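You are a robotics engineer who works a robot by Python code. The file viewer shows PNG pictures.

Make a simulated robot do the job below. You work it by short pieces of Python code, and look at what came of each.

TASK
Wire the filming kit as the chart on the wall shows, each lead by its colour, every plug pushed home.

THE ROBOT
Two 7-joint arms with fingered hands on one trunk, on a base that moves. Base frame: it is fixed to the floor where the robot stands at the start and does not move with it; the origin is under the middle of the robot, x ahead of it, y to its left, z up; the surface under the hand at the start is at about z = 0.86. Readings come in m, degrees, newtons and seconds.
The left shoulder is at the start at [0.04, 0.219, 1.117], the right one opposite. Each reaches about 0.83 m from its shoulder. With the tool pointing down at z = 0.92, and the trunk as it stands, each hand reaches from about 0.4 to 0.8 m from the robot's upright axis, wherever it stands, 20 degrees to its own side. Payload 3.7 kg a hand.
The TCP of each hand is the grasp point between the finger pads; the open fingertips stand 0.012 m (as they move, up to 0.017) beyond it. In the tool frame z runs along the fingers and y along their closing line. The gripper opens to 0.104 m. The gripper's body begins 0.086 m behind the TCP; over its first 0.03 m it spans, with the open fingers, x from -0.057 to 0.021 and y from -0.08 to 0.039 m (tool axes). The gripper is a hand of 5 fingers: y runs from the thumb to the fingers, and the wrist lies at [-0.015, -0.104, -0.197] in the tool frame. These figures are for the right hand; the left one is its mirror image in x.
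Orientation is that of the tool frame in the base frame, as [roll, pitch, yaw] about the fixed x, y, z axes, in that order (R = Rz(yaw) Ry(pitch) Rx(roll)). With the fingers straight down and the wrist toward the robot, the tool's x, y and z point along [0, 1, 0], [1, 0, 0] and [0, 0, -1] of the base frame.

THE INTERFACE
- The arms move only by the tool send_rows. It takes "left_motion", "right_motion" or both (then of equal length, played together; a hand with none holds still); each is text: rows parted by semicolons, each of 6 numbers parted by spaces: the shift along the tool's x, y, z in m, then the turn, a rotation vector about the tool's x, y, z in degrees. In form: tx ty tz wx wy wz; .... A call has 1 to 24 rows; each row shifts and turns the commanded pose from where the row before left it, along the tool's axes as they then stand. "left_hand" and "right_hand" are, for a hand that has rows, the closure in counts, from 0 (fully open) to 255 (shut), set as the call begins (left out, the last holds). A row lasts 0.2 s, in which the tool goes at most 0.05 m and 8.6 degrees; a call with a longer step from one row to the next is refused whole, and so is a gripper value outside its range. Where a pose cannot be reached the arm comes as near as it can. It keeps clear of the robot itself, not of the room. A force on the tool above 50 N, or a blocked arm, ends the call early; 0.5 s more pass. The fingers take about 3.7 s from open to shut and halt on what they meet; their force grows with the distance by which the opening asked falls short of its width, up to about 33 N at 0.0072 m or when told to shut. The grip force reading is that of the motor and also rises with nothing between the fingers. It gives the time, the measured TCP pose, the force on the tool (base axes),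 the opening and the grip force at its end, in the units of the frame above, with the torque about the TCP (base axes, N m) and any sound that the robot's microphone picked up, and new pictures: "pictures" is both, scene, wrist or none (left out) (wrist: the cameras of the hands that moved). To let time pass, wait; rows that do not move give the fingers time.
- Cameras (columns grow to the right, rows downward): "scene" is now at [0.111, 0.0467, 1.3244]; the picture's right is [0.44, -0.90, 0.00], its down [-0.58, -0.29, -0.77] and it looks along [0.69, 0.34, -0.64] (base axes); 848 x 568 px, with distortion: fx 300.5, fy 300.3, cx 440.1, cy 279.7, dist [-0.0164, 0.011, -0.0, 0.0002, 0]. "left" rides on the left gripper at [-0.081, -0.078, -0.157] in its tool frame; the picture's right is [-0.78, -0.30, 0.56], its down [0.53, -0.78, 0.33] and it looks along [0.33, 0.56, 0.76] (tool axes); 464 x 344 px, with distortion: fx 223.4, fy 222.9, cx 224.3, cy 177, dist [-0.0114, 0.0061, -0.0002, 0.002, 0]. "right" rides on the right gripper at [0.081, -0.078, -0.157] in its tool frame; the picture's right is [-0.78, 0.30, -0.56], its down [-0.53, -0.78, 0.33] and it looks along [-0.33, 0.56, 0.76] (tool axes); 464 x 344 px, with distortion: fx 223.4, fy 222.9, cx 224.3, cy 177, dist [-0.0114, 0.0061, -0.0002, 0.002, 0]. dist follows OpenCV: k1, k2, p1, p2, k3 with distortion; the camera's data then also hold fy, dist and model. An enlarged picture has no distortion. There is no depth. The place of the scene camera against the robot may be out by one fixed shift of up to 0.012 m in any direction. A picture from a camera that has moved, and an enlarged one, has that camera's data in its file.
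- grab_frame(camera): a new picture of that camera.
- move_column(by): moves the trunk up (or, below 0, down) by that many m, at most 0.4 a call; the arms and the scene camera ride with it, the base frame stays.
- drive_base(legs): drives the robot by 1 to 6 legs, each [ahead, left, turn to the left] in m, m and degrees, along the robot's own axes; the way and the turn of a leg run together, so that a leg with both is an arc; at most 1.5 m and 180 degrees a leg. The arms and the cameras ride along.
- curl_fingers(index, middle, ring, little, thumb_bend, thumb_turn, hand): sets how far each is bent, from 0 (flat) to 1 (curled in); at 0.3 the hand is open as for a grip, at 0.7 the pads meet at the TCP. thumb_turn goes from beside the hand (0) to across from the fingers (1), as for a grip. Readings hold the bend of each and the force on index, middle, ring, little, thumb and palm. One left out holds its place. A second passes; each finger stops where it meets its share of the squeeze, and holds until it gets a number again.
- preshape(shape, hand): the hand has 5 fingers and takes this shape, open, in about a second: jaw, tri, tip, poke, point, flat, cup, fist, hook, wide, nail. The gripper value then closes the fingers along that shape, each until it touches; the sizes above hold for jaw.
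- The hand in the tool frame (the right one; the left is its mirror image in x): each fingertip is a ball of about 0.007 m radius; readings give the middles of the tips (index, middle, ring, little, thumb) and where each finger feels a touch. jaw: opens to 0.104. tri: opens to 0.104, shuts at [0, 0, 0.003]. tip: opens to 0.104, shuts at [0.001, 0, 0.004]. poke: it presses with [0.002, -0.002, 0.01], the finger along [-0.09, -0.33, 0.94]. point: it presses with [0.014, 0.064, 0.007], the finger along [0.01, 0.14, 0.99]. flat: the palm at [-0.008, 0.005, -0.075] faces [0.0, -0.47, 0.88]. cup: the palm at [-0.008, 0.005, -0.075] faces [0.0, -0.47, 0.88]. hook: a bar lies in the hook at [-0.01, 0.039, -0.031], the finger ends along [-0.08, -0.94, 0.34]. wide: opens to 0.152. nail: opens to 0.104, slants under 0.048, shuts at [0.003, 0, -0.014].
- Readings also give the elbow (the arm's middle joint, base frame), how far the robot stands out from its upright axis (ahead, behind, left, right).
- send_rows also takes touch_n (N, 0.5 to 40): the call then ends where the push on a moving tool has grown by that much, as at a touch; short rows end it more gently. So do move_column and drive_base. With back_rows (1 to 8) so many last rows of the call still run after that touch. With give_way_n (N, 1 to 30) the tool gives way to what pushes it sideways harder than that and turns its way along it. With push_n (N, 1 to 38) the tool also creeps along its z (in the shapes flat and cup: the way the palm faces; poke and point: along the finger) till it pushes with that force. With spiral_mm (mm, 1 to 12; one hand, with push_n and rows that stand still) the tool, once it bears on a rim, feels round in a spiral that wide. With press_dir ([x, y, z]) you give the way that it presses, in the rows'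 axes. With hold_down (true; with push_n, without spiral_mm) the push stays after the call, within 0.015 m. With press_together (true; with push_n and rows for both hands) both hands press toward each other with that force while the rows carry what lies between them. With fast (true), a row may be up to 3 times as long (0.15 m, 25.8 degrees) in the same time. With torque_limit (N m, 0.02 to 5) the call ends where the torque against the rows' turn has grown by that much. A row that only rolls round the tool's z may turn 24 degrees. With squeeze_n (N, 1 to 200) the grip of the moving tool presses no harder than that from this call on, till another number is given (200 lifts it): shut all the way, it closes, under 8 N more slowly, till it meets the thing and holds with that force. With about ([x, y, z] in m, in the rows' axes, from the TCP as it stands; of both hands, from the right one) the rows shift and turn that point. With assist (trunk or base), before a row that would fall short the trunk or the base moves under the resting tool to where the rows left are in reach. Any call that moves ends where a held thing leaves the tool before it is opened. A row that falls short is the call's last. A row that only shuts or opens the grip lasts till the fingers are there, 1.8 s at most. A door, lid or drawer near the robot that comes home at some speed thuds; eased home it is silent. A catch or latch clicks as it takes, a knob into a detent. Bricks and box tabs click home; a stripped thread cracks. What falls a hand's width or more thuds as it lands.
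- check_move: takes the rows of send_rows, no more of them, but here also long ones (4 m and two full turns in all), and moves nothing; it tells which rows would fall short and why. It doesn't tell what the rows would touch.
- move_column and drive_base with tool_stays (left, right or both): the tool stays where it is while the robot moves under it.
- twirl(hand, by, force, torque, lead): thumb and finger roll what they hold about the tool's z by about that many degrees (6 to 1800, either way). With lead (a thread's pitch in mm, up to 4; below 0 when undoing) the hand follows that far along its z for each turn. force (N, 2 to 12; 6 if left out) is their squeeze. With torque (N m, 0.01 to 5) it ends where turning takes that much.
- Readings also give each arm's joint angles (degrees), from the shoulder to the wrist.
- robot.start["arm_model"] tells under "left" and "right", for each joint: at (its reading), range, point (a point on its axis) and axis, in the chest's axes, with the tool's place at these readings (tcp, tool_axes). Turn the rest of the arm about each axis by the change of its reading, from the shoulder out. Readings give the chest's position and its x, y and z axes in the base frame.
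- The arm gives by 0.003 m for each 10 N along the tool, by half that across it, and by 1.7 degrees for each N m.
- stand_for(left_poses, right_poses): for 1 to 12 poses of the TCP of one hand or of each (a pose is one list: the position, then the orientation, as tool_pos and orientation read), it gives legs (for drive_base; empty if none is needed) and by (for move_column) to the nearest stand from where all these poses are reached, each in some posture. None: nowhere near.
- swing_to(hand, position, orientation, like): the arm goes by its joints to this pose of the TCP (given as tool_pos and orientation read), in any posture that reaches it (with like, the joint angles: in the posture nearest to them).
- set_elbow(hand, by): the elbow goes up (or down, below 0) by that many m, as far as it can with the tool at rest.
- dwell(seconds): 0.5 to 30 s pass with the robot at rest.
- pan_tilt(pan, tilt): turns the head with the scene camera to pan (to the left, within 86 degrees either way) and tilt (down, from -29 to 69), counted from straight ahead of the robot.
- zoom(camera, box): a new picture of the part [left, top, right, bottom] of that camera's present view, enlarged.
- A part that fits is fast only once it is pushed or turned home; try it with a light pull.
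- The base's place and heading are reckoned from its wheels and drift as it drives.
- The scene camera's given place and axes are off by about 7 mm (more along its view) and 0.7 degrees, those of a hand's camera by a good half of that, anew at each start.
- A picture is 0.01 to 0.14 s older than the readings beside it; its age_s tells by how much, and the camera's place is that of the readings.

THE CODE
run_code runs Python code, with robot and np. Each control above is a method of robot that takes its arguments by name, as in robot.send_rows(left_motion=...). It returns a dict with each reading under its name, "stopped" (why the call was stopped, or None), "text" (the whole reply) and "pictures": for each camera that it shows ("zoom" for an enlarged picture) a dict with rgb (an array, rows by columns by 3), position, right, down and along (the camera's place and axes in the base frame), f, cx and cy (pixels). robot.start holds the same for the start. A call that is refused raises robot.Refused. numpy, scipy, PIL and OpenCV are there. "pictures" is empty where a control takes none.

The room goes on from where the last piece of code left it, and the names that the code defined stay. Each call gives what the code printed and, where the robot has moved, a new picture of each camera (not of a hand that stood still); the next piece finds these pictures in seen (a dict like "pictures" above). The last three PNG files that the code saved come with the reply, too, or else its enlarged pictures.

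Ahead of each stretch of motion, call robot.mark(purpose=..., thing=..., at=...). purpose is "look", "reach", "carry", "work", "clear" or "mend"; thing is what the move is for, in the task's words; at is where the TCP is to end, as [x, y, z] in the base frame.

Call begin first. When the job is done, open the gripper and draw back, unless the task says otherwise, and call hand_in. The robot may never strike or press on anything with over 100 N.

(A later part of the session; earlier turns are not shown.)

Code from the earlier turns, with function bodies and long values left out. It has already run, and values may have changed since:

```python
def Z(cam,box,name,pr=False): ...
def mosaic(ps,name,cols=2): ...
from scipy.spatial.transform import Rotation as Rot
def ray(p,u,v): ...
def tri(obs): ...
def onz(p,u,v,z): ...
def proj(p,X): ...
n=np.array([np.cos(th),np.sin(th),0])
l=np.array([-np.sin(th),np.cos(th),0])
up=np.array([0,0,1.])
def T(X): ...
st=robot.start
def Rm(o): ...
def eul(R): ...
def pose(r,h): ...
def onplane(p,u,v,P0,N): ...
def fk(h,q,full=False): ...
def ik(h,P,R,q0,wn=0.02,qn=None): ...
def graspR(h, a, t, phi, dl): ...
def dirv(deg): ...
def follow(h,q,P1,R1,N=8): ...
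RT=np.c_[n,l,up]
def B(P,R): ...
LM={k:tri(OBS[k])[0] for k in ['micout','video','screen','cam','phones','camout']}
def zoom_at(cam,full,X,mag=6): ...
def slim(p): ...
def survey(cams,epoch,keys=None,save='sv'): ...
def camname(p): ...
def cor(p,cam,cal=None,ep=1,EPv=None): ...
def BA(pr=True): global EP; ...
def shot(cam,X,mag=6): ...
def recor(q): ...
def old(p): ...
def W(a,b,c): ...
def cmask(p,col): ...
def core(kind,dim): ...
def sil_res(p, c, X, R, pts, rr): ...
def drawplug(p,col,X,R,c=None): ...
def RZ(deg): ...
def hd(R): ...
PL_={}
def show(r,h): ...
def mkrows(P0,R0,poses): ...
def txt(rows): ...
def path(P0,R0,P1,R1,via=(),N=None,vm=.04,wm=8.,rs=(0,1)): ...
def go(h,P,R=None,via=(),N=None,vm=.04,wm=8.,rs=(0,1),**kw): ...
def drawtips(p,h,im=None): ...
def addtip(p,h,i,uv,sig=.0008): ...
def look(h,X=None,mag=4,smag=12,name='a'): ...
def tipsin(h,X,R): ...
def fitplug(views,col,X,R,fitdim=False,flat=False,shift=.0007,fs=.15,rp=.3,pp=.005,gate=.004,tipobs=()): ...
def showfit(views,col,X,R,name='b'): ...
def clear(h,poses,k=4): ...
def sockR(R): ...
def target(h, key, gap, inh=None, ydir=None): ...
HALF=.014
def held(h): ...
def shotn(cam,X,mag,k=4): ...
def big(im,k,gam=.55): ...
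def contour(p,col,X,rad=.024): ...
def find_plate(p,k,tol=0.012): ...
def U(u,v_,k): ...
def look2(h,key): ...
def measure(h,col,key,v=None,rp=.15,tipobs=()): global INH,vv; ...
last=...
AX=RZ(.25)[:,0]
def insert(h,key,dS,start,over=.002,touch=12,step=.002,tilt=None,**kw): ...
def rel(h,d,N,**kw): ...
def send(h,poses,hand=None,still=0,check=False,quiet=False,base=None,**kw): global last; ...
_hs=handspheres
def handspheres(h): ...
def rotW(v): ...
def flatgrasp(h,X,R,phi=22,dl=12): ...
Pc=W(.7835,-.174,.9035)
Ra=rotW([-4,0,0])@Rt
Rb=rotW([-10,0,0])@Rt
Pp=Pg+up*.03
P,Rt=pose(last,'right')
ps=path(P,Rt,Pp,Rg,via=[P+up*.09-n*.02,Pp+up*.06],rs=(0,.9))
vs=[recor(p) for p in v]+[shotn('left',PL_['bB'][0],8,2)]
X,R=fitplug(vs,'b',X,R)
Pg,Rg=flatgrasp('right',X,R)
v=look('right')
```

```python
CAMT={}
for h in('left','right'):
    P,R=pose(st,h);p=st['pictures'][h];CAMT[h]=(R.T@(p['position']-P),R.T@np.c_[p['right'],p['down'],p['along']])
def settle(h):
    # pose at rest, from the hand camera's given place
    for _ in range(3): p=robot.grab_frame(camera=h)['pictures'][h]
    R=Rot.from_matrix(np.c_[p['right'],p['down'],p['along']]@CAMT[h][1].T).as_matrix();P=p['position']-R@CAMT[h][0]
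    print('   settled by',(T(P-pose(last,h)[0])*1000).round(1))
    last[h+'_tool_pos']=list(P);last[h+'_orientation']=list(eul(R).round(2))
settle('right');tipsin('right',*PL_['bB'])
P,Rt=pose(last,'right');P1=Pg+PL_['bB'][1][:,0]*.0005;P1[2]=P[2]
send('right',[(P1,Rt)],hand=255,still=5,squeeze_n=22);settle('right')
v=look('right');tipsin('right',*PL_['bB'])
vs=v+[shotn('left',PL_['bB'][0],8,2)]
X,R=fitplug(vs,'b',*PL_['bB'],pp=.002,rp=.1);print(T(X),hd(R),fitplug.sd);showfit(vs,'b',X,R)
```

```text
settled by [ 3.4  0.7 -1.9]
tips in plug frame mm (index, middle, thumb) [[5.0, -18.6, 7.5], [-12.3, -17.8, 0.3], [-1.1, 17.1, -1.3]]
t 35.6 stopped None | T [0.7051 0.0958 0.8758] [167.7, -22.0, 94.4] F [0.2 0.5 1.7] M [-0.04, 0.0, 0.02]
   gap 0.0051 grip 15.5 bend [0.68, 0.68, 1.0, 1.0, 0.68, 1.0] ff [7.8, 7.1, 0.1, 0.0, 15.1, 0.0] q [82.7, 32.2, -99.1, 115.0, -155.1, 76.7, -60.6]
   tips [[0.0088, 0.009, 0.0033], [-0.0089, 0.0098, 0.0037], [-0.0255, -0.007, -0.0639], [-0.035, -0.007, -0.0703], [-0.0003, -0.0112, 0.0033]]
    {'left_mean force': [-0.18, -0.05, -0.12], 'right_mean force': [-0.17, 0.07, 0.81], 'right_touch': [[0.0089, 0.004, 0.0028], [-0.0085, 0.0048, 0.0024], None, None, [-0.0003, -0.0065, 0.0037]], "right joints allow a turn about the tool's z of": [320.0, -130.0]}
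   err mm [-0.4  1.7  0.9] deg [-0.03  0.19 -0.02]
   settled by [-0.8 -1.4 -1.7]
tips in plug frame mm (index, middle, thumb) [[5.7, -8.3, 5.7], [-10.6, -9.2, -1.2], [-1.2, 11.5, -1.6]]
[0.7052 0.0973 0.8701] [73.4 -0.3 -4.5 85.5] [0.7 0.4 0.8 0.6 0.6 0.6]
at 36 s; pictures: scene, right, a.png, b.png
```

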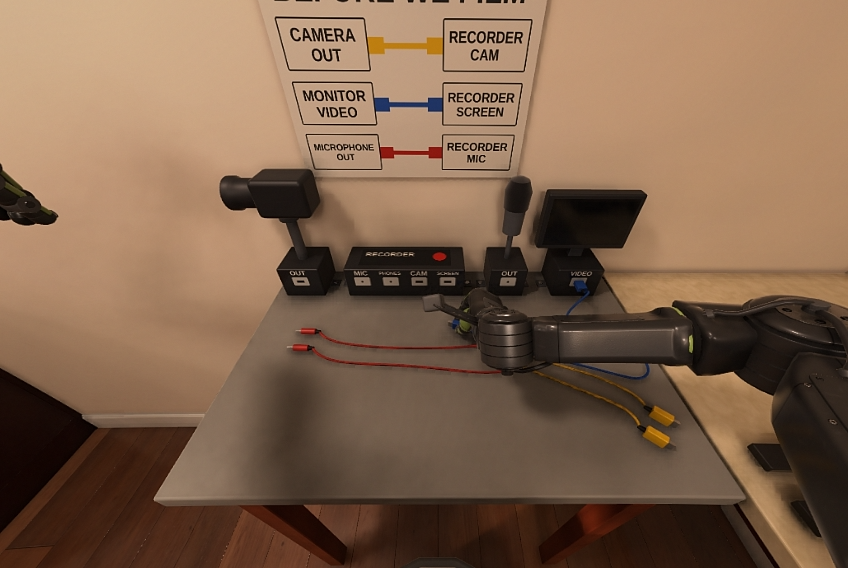

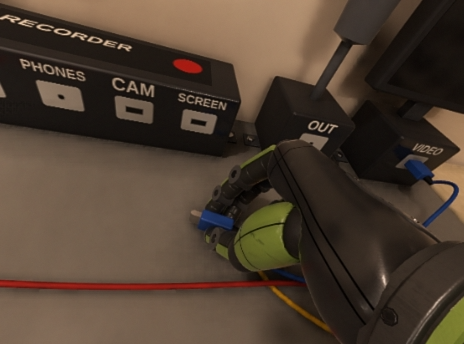

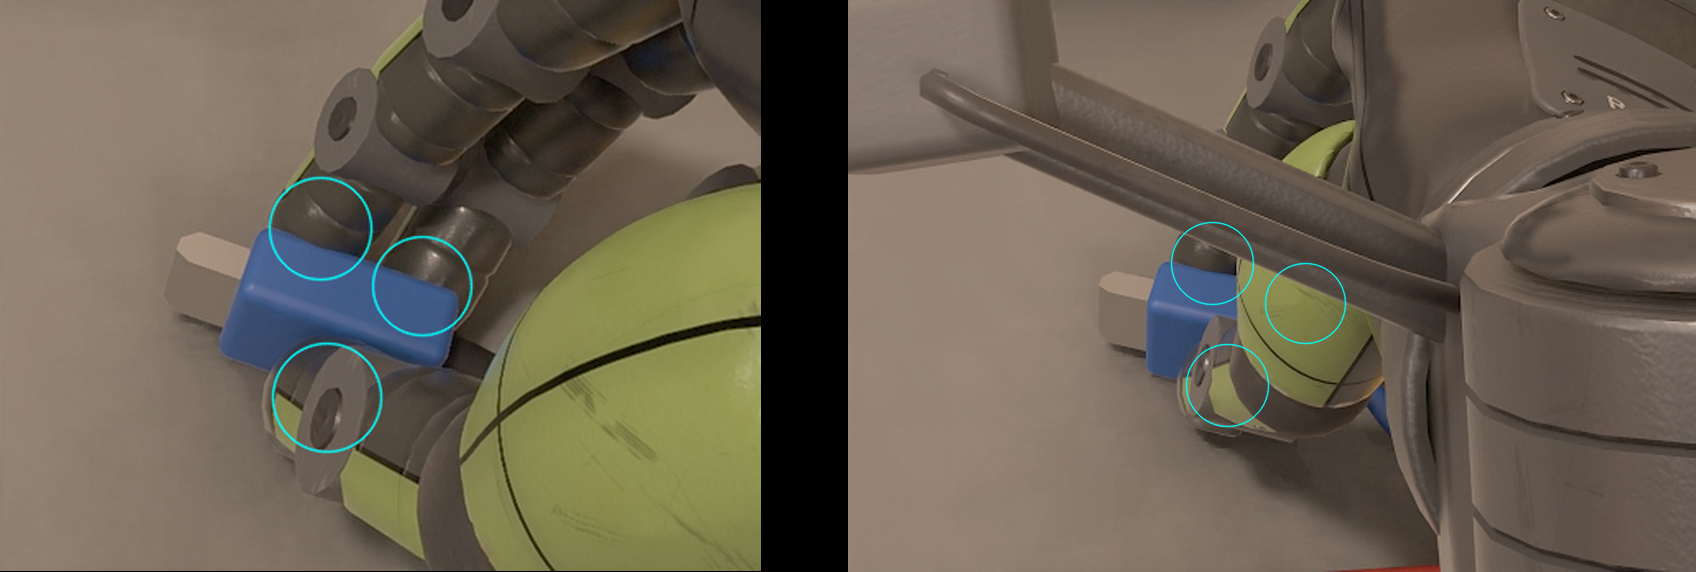

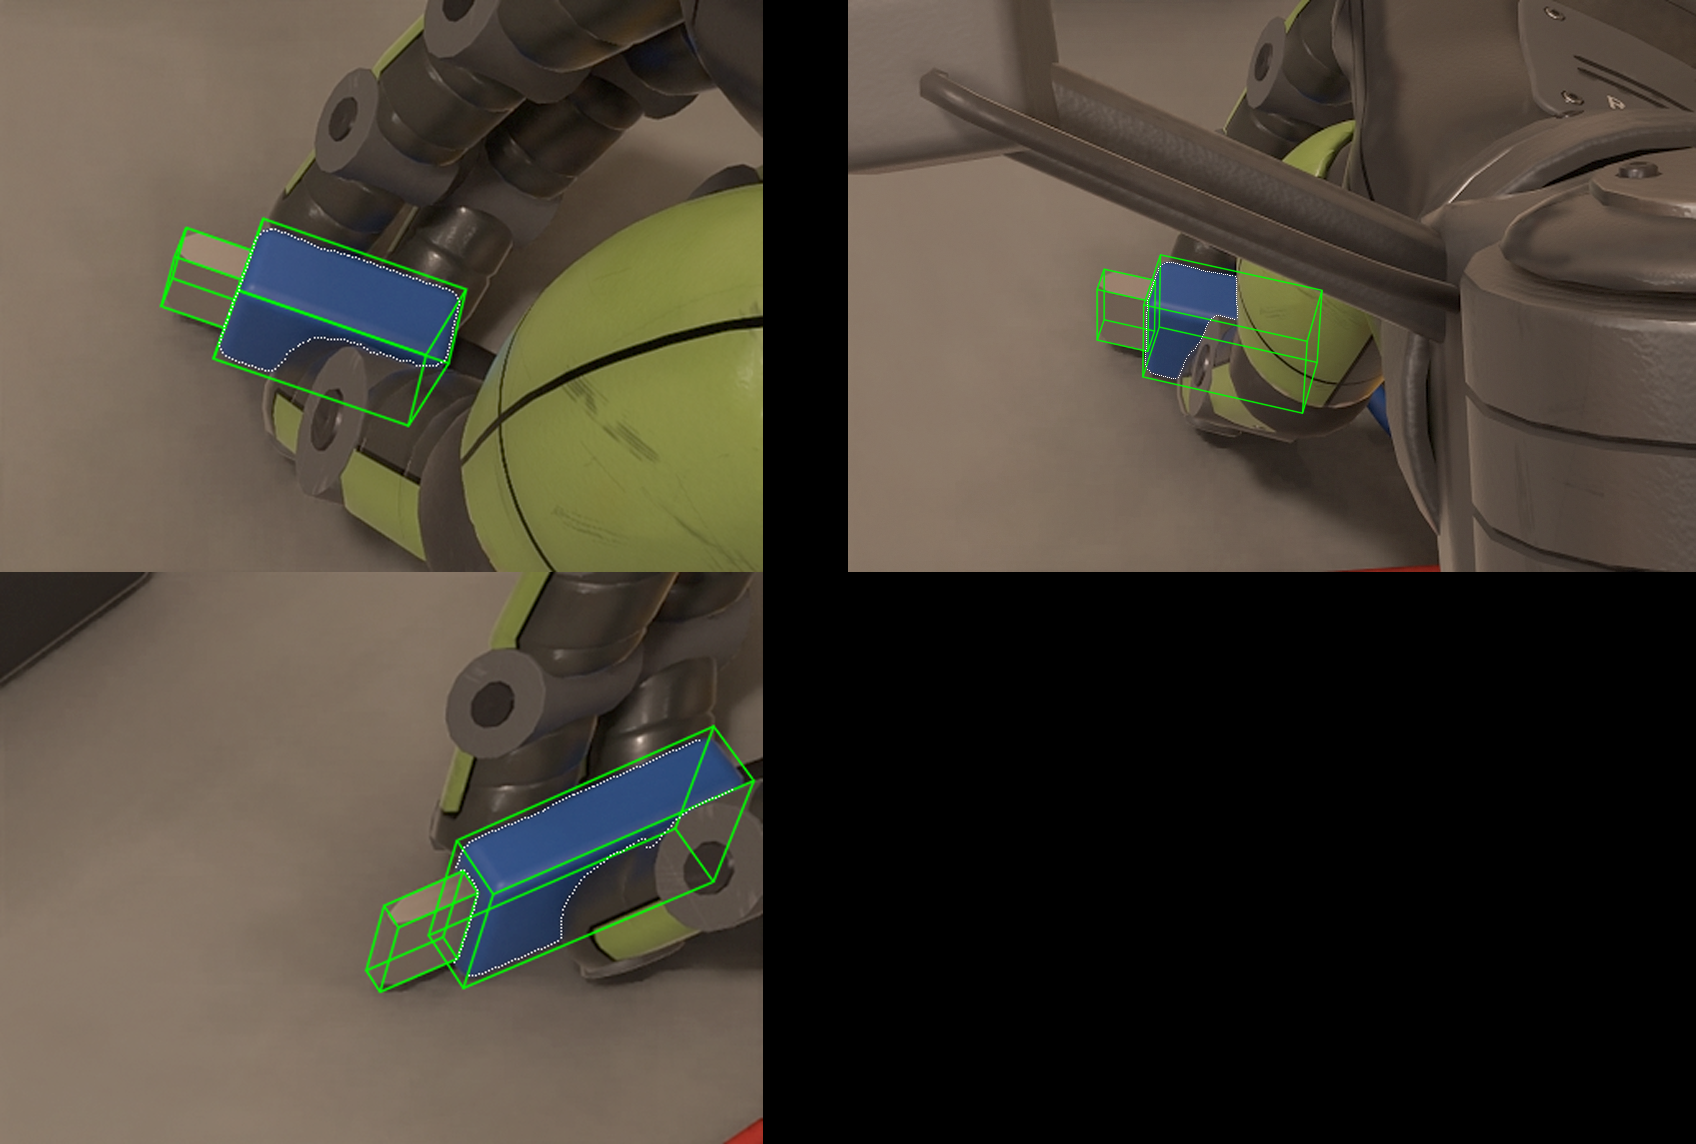

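```python
_send=send
def send(h,poses,**kw):
    r=_send(h,poses,**kw)
    if r is not None:
        settle(h)
        if poses: P,R=pose(last,h);print('   rest err mm',(T(P-poses[-1][0])*1000).round(1),'deg',T(Rot.from_matrix(R@poses[-1][1].T).as_rotvec(degrees=True)).round(2))
    return r
P,Rt=pose(last,'right');INH=(Rt.T@(X-P),Rt.T@R)
P1,R1=target('right','screen',.009+.009);P1=P1+up*.003
ps=path(P,Rt,P1,R1,via=[P+up*.06,P1+up*.03-n*.04],rs=(.08,1),wm=8.)
clear('right',ps,6);clear('right',[target('right','screen',0)],6);send('right',ps,check=True)
robot.mark(purpose='carry',thing='blue plug to recorder SCREEN',at=list(P1))
send('right',ps,still=1)
def look2(h,key):
    Xc=(held(h)[0]+LM[key])/2;o='left' if h=='right' else 'right'
    v=[shotn(h,Xc,4.5,2),shotn('scene',Xc,16,2)]
    if USE3 and shot(o,Xc,7) is not None: v.append(shotn(o,Xc,7,2))
    return v
USE3=True
dS=measure('right','b','screen')
```

```text
clearance [(('pip', 'table'), (0.0046, 15)), (('knuckles', 'table'), (0.0167, 15)), (('middle', 'table'), (0.018, 15)), (('index', 'table'), (0.0218, 15)), (('index', 'rec'), (0.0225, 15)), (('cam', 'mic'), (0.0232, 14))]
clearance [(('pip', 'table'), (0.0016, 0)), (('index', 'rec'), (0.0045, 0)), (('cam', 'mic'), (0.0085, 0)), (('thumb', 'rec'), (0.0089, 0)), (('knuckles', 'table'), (0.0137, 0)), (('middle', 'table'), (0.015, 0))]
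16 every row is in reach
right fingertips at the last pose, as now bent (base frame): [[0.701, 0.351, 0.9], [0.683, 0.353, 0.9], [0.663, 0.289, 0.925], [0.651, 0.283, 0.926], [0.692, 0.354, 0.921]]
t 39.2 stopped None | T [0.7655 0.1159 0.9109] [-97.2, -0.6, -4.2] F [-0.4 -0.7  0. ] M [0.01, -0.02, 0.0]
   gap 0.0046 grip 15.4 bend [0.68, 0.68, 1.0, 1.0, 0.68, 1.0] ff [7.9, 7.5, 0.0, 0.0, 15.2, 0.0] q [63.5, 34.4, -63.9, 87.2, -94.3, 56.1, -26.1]
   tips [[0.0088, 0.009, 0.0033], [-0.0089, 0.0098, 0.0037], [-0.0245, -0.0041, -0.0653], [-0.037, -0.0044, -0.0705], [-0.0003, -0.0112, 0.0033]]
    {'right_touch': [[0.0089, 0.0054, 0.0042], [-0.0091, 0.0048, 0.0031], None, None, [-0.0006, -0.007, 0.005]], "right joints allow a turn about the tool's z of": [360.0, -60.0]}
   err mm [-0.5  0.2  2.5] deg [ 0.22  0.28 -0.27]
   settled by [1.  0.7 0.6]
   rest err mm [0.5 0.9 3.2] deg [ 0.2   0.2  -0.36]
plug [0.769  0.1212 0.9113] [ 0.1  0.1 89.9  0.1] sd [0.5 0.4 0.5 0.5 0.4 0.2] sh [[0.3, -0.1, 0.5], [-0.1, -0.2, -0.2], [-0.1, 0.3, -0.2]] cost 15.7
plate mm [None, ([-0.2, 0.4], 0.67), ([0.3, 0.7], 0.84)]
socket seen - map mm [-0.1  0.  -0.1]  tip - socket mm [-9.   1.4  5.8]
at 39 s; pictures: scene, right, b.png, a.png
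```

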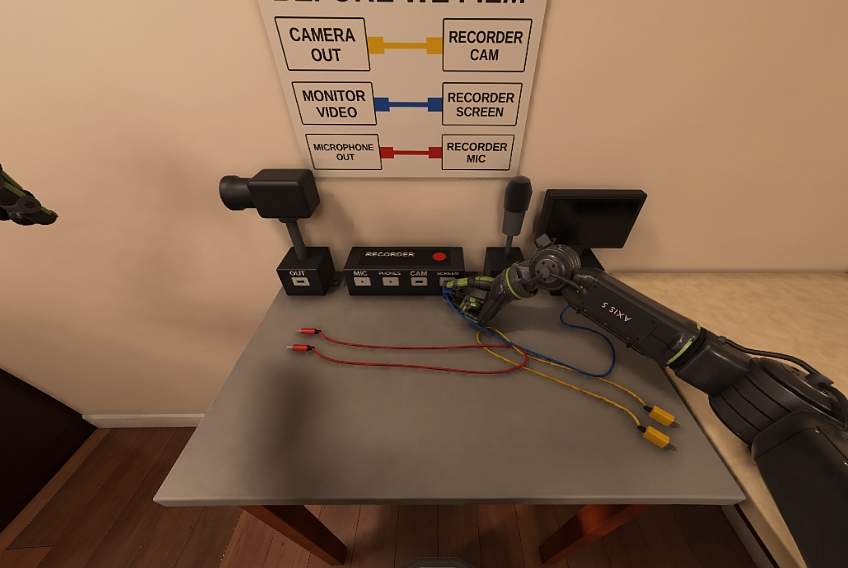

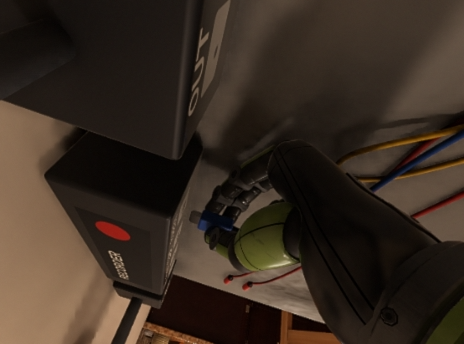

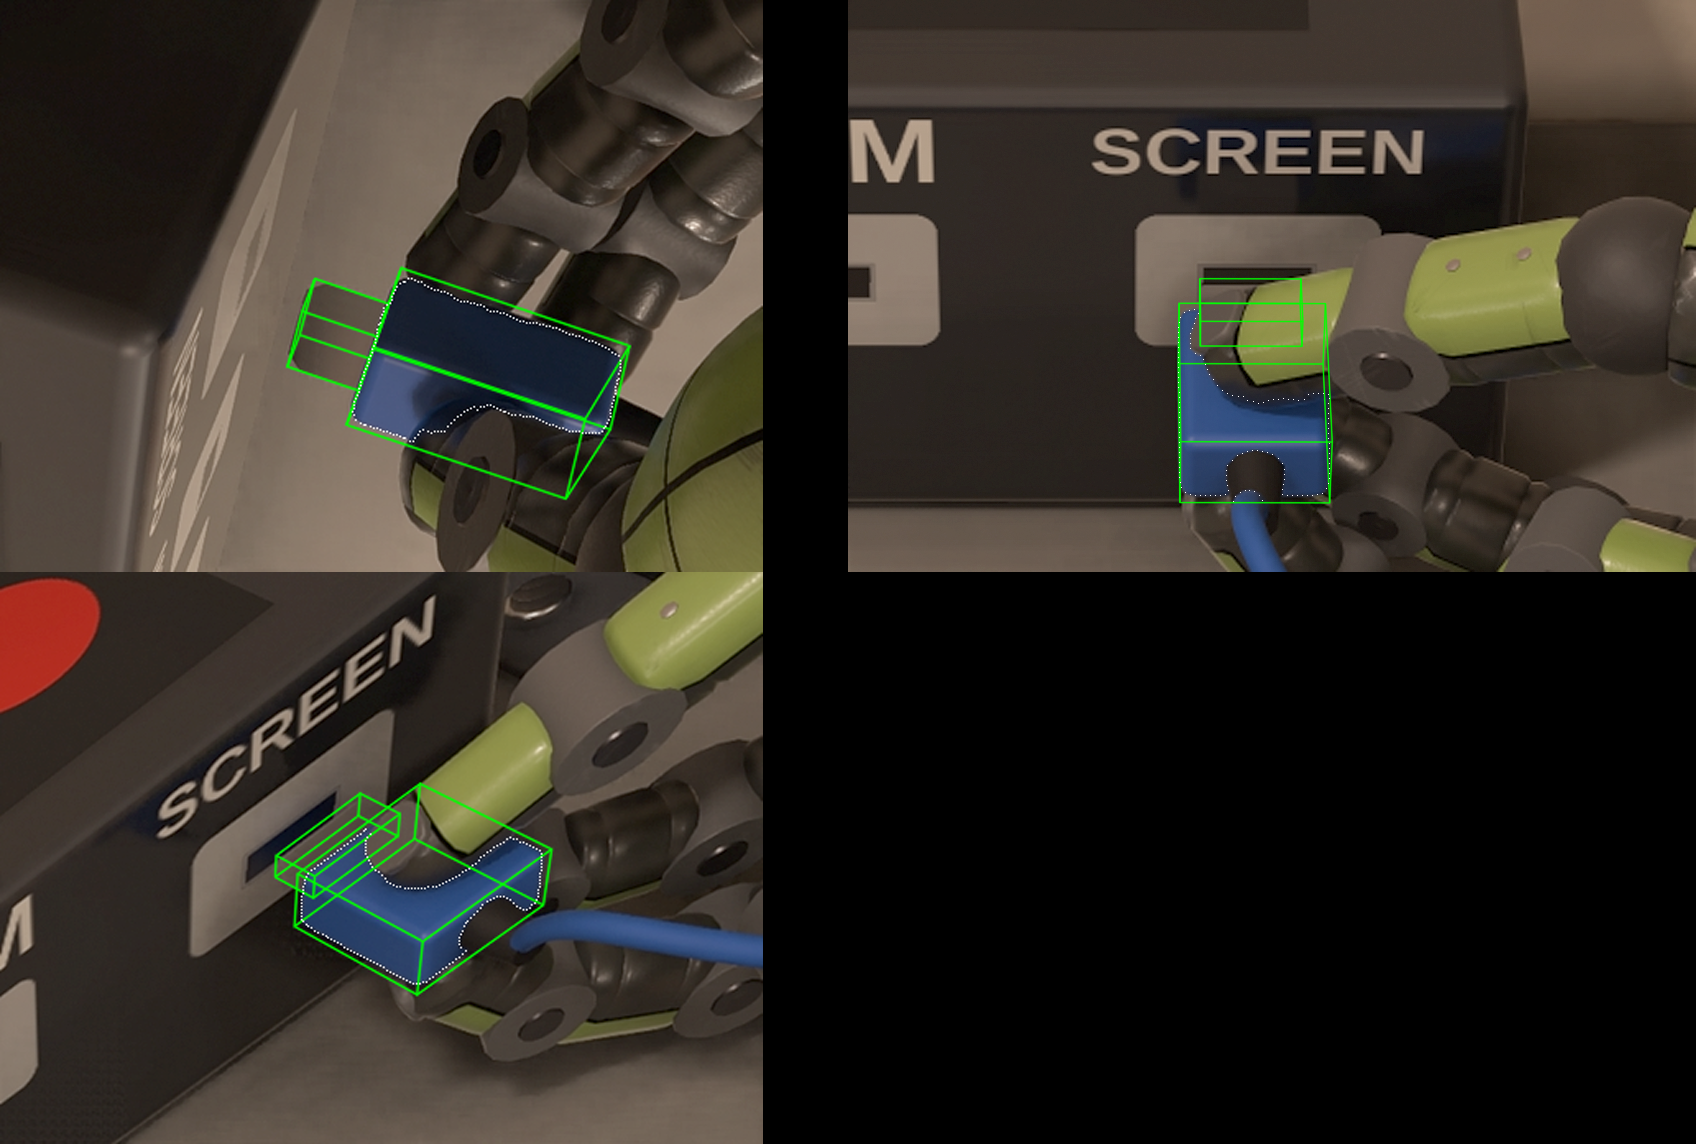

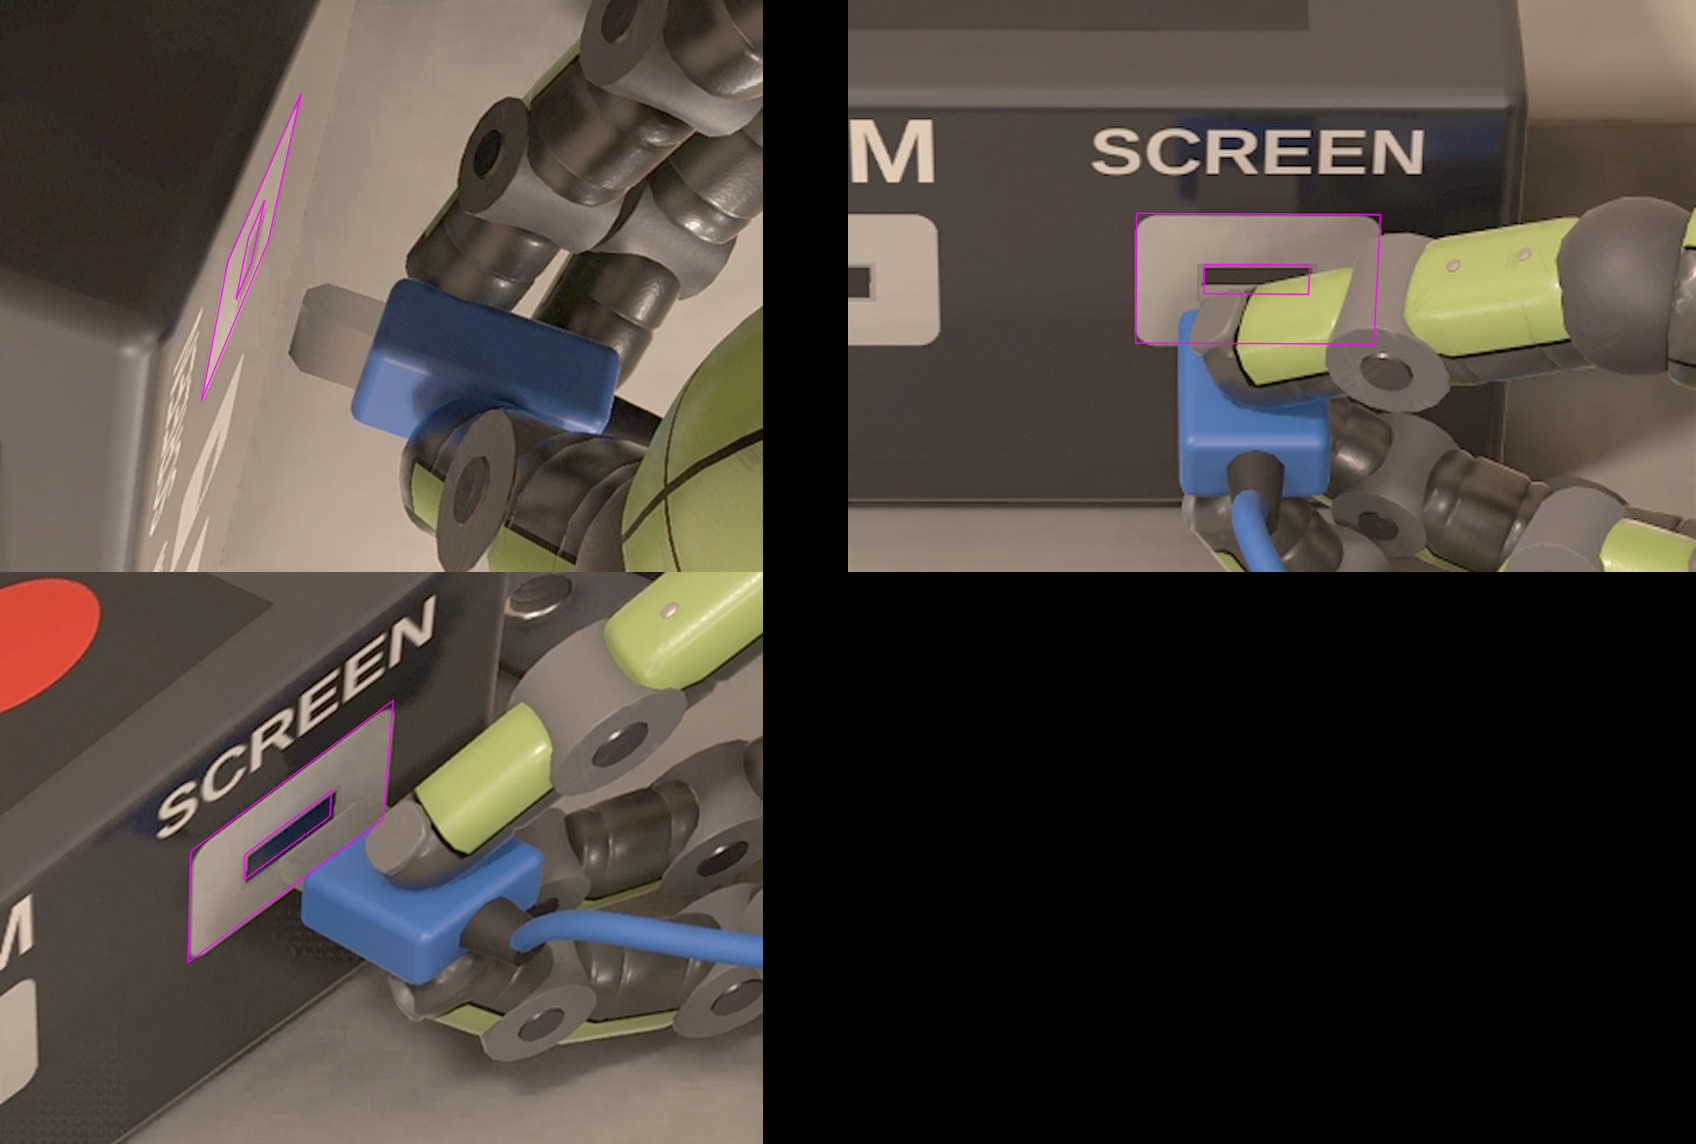

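```python
def aim(h,key,gap,dS=0,tilt=None,**kw):
    P1,R1=target(h,key,gap,**kw);P1=P1+dS
    if tilt is not None:
        Q=rotW(tilt);c=LM[key]+AX*(.007-gap);P1=c+Q@(P1-c);R1=Q@R1
    return P1,R1
TI=[-1.5,1,0]
robot.mark(purpose='work',thing='blue plug into recorder SCREEN',at=list(target('right','screen',0)[0]))
go('right',*aim('right','screen',.011,dS,TI),N=2);dS=measure('right','b','screen')
```

```text
t 40.1 stopped None | T [0.773  0.1151 0.9048] [-99.1, -0.4, -3.6] F [-0.3  0.2 -0.5] M [0.01, 0.02, -0.05]
   gap 0.0046 grip 15.3 bend [0.68, 0.68, 1.0, 1.0, 0.68, 1.0] ff [7.8, 7.6, 0.0, 0.0, 15.2, 0.0] q [64.6, 33.0, -64.4, 84.2, -93.7, 57.9, -27.6]
   tips [[0.0088, 0.009, 0.0033], [-0.0089, 0.0098, 0.0037], [-0.0245, -0.0041, -0.0653], [-0.037, -0.0044, -0.0705], [-0.0003, -0.0112, 0.0033]]
    {'right_touch': [[0.0093, 0.0042, 0.004], [-0.009, 0.0055, 0.0035], None, None, [0.0002, -0.0059, 0.0037]], "right joints allow a turn about the tool's z of": [360.0, -70.0]}
   err mm [-0.5 -0.  -1.5] deg [-0.27 -0.11  0.51]
   settled by [-0.5  0.5  1.1]
   rest err mm [-1.   0.5 -0.4] deg [-0.18 -0.28  0.3 ]
plug [0.7757 0.1203 0.9062] [ 0.5 -0.7 88.2  1.6] sd [0.5 0.4 0.5 0.5 0.4 0.2] sh [[-0.2, -0.5, -0.1], [0.1, 0.0, 0.1], [0.1, 0.5, -0.1]] cost 15.6
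plate mm [None, ([-0.2, 0.4], 0.63), ([-0.1, 0.7], 0.74)]
socket seen - map mm [-0. -0.  0.]  tip - socket mm [-2.4  0.7  0.2]
at 40 s; pictures: scene, right, b.png, a.png
```

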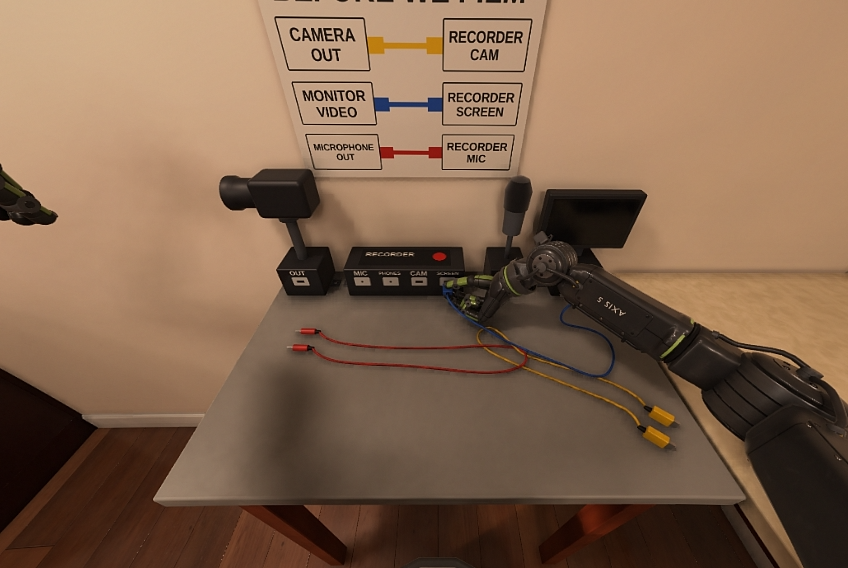

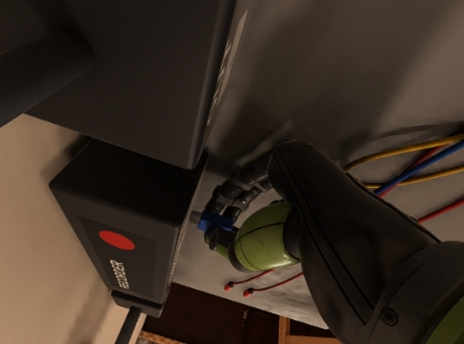

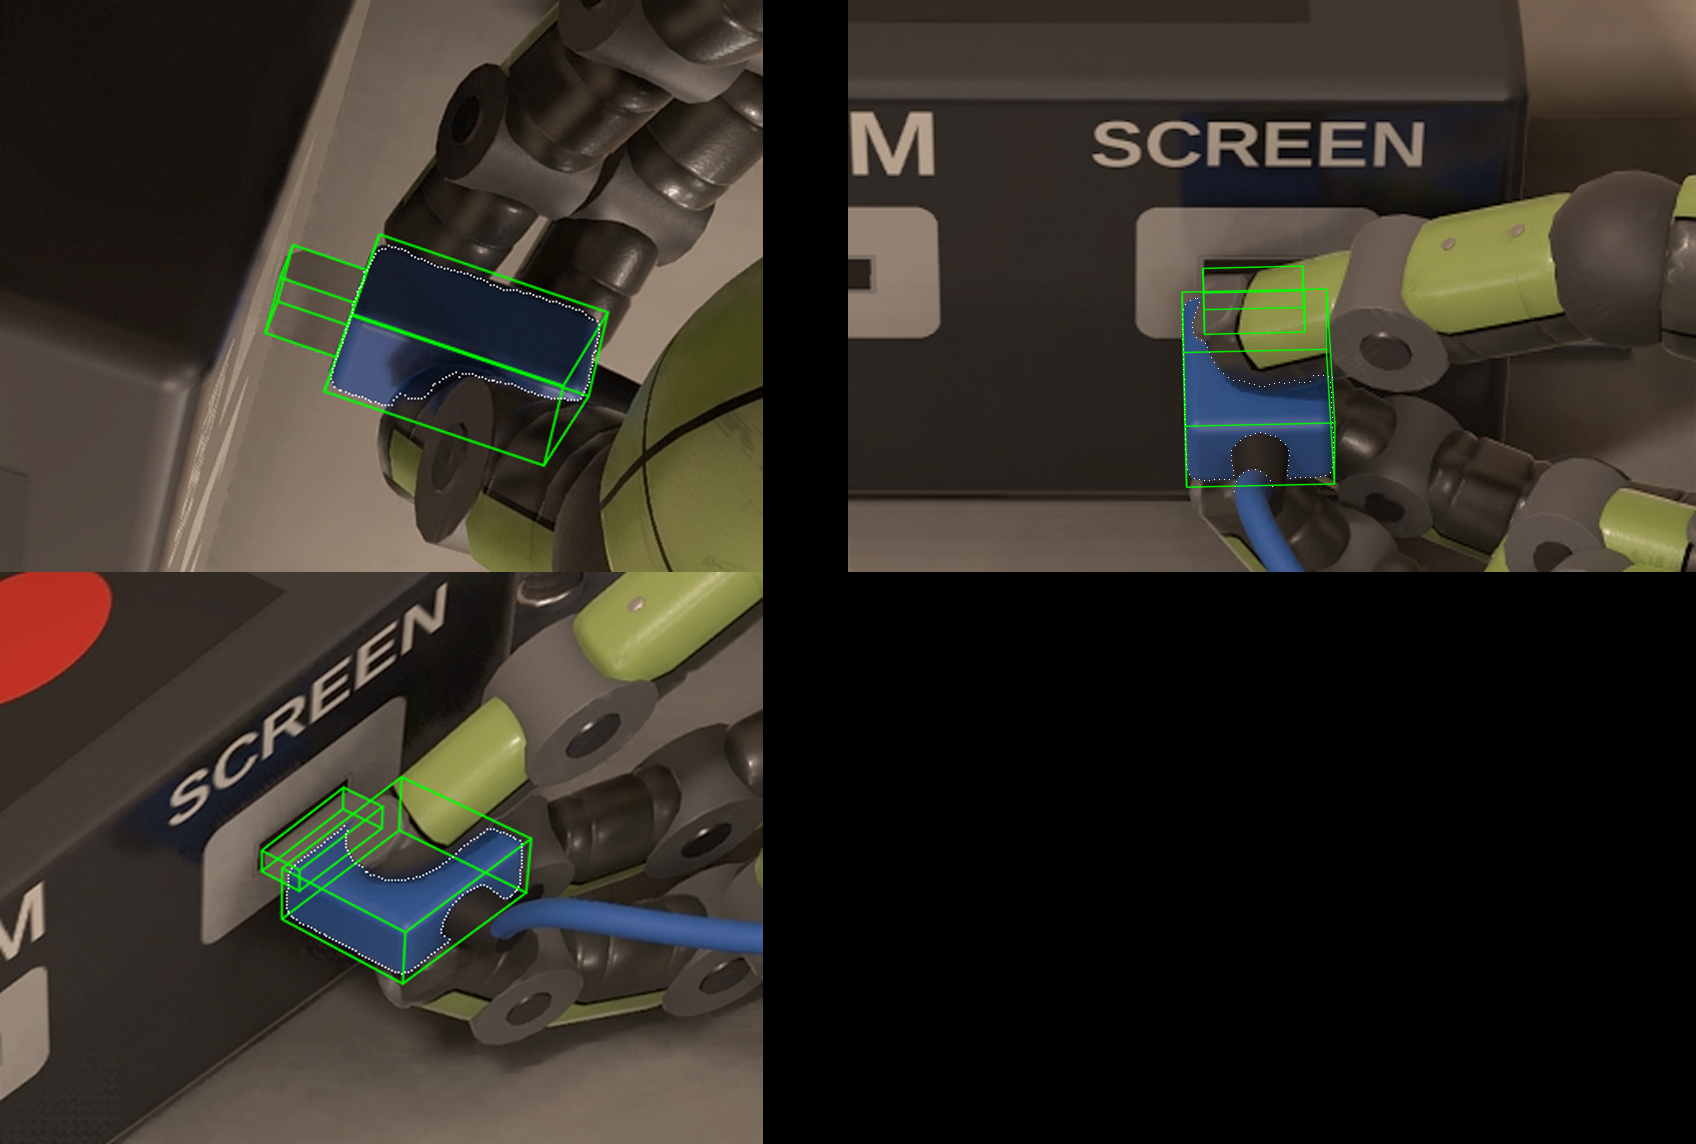

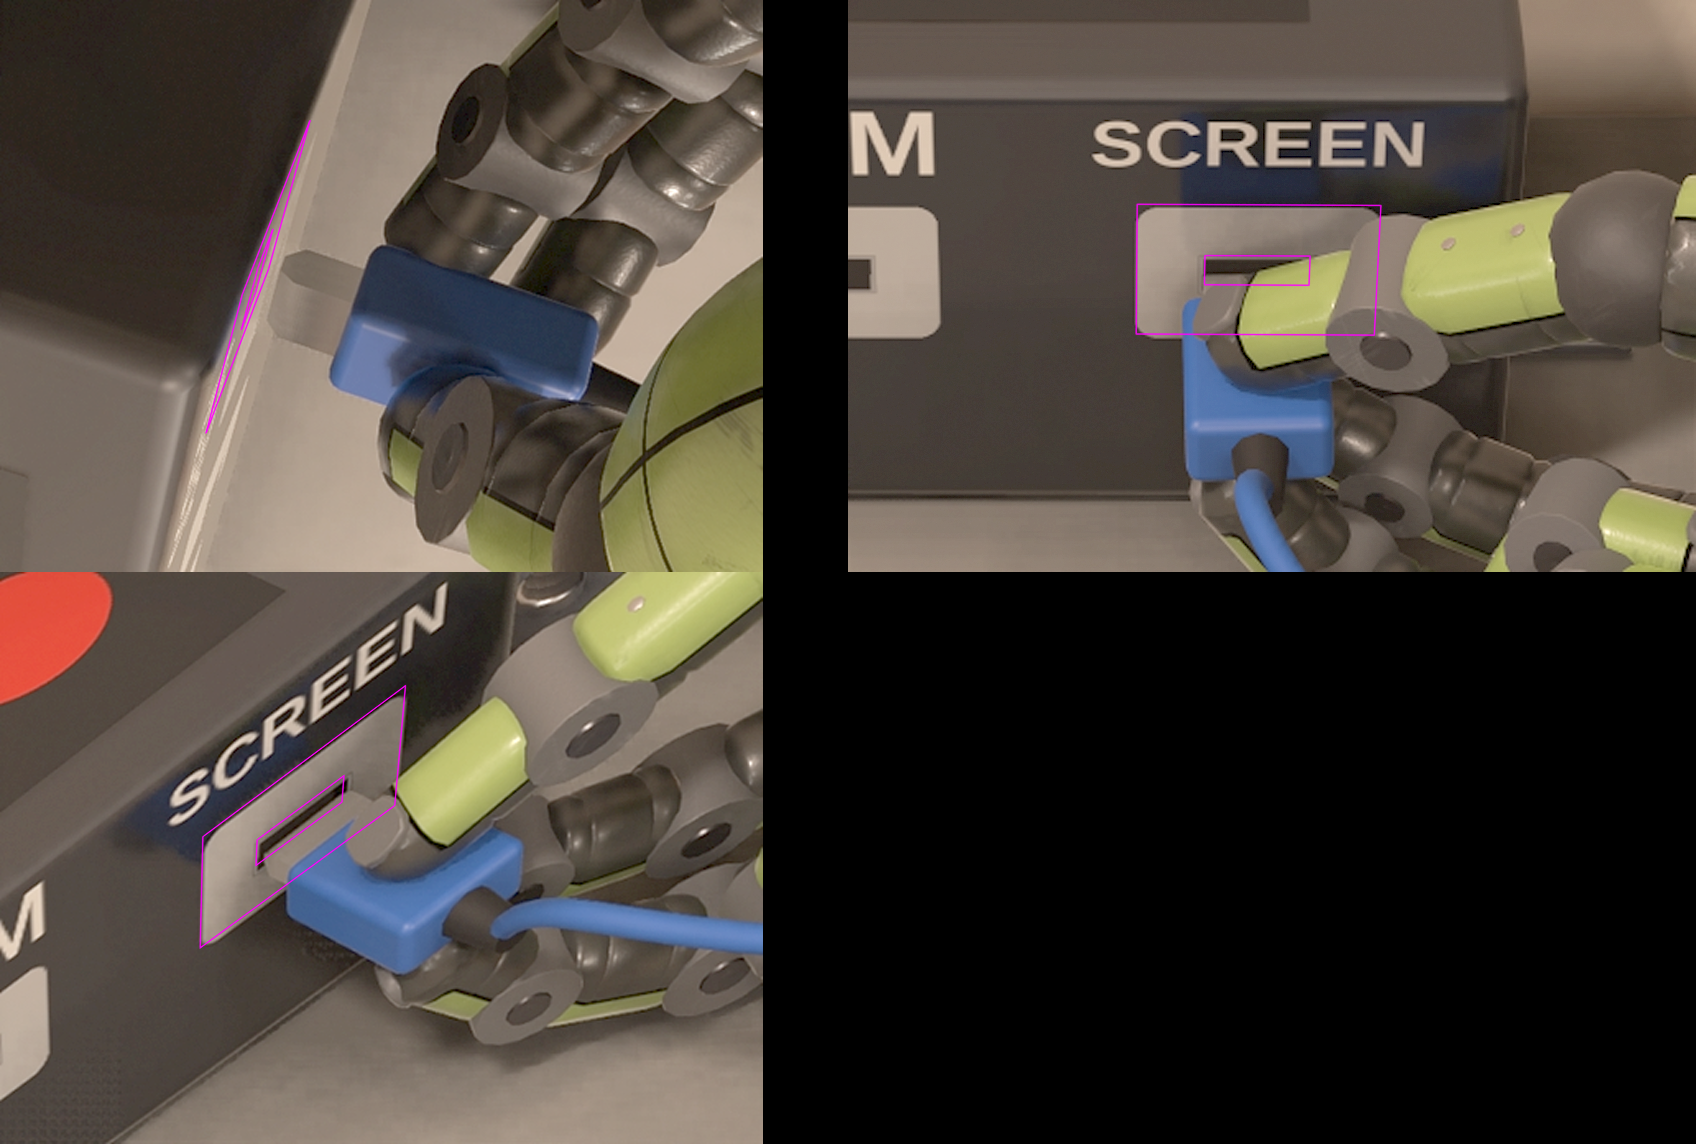

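```python
def push(h,dist,corr=(0,0,0),N=7,touch=17):
    global PH
    P,R=pose(last,h);P=P+RT@np.array(corr);PH=(P+AX*dist,R)
    return send(h,[(P+AX*dist*s,R) for s in np.linspace(.06,1,N)],touch_n=touch)
push('right',.0205,(0,-.0005,-.0002));dS2=measure('right','b','screen')
```

```text
t 42.2 stopped stopped in row 7 (right hand): the force on the tool changed by as much as was asked; the commanded pose now lies on the row's line, as far along as the tool got | T [0.7838 0.1153 0.905 ] [-99.3, 0.0, -3.5] F [-5.9 -1.3  0.1] M [-0.04, 0.05, 0.04]
   gap 0.0041 grip 22.2 bend [0.68, 0.68, 1.0, 1.0, 0.68, 1.0] ff [11.7, 11.8, 0.0, 0.0, 23.1, 0.1] q [65.3, 31.2, -64.2, 80.2, -92.3, 58.8, -30.3]
   tips [[0.01, 0.009, 0.0049], [-0.0115, 0.0097, 0.0042], [-0.0245, -0.0041, -0.0653], [-0.037, -0.0044, -0.0705], [-0.0017, -0.0103, 0.0028]]
    {'right_touch': [[0.01, 0.0051, 0.0038], [-0.0115, 0.0059, 0.0032], None, None, [-0.0018, -0.0056, 0.0028]], "right joints allow a turn about the tool's z of": [80.0, -70.0], 'stopped in row 7 (right hand)': "the force on the tool changed by as much as was asked; the commanded pose now lies on the row's line, as far along as the tool got"}
   err mm [-9.2  0.1 -0.7] deg [-0.12  0.62  0.32]
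   settled by [ 1.5  0.  -0.7]
   rest err mm [-7.7  0.1 -1.4] deg [-0.14  0.52  0.26]
plug [0.7853 0.12   0.9041] [ 0.2  2.6 87.3  0.7] sd [0.5 0.4 0.5 0.5 0.5 0.3] sh [[0.5, 0.2, 0.3], [0.1, 0.0, 0.1], [-0.6, -0.2, -0.4]] cost 17.7
plate mm [None, None, None]
socket seen - map mm [-0. -0.  0.]  tip - socket mm [ 7.2  0.3 -0.6]
at 42 s; pictures: scene, right, b.png, a.png
```

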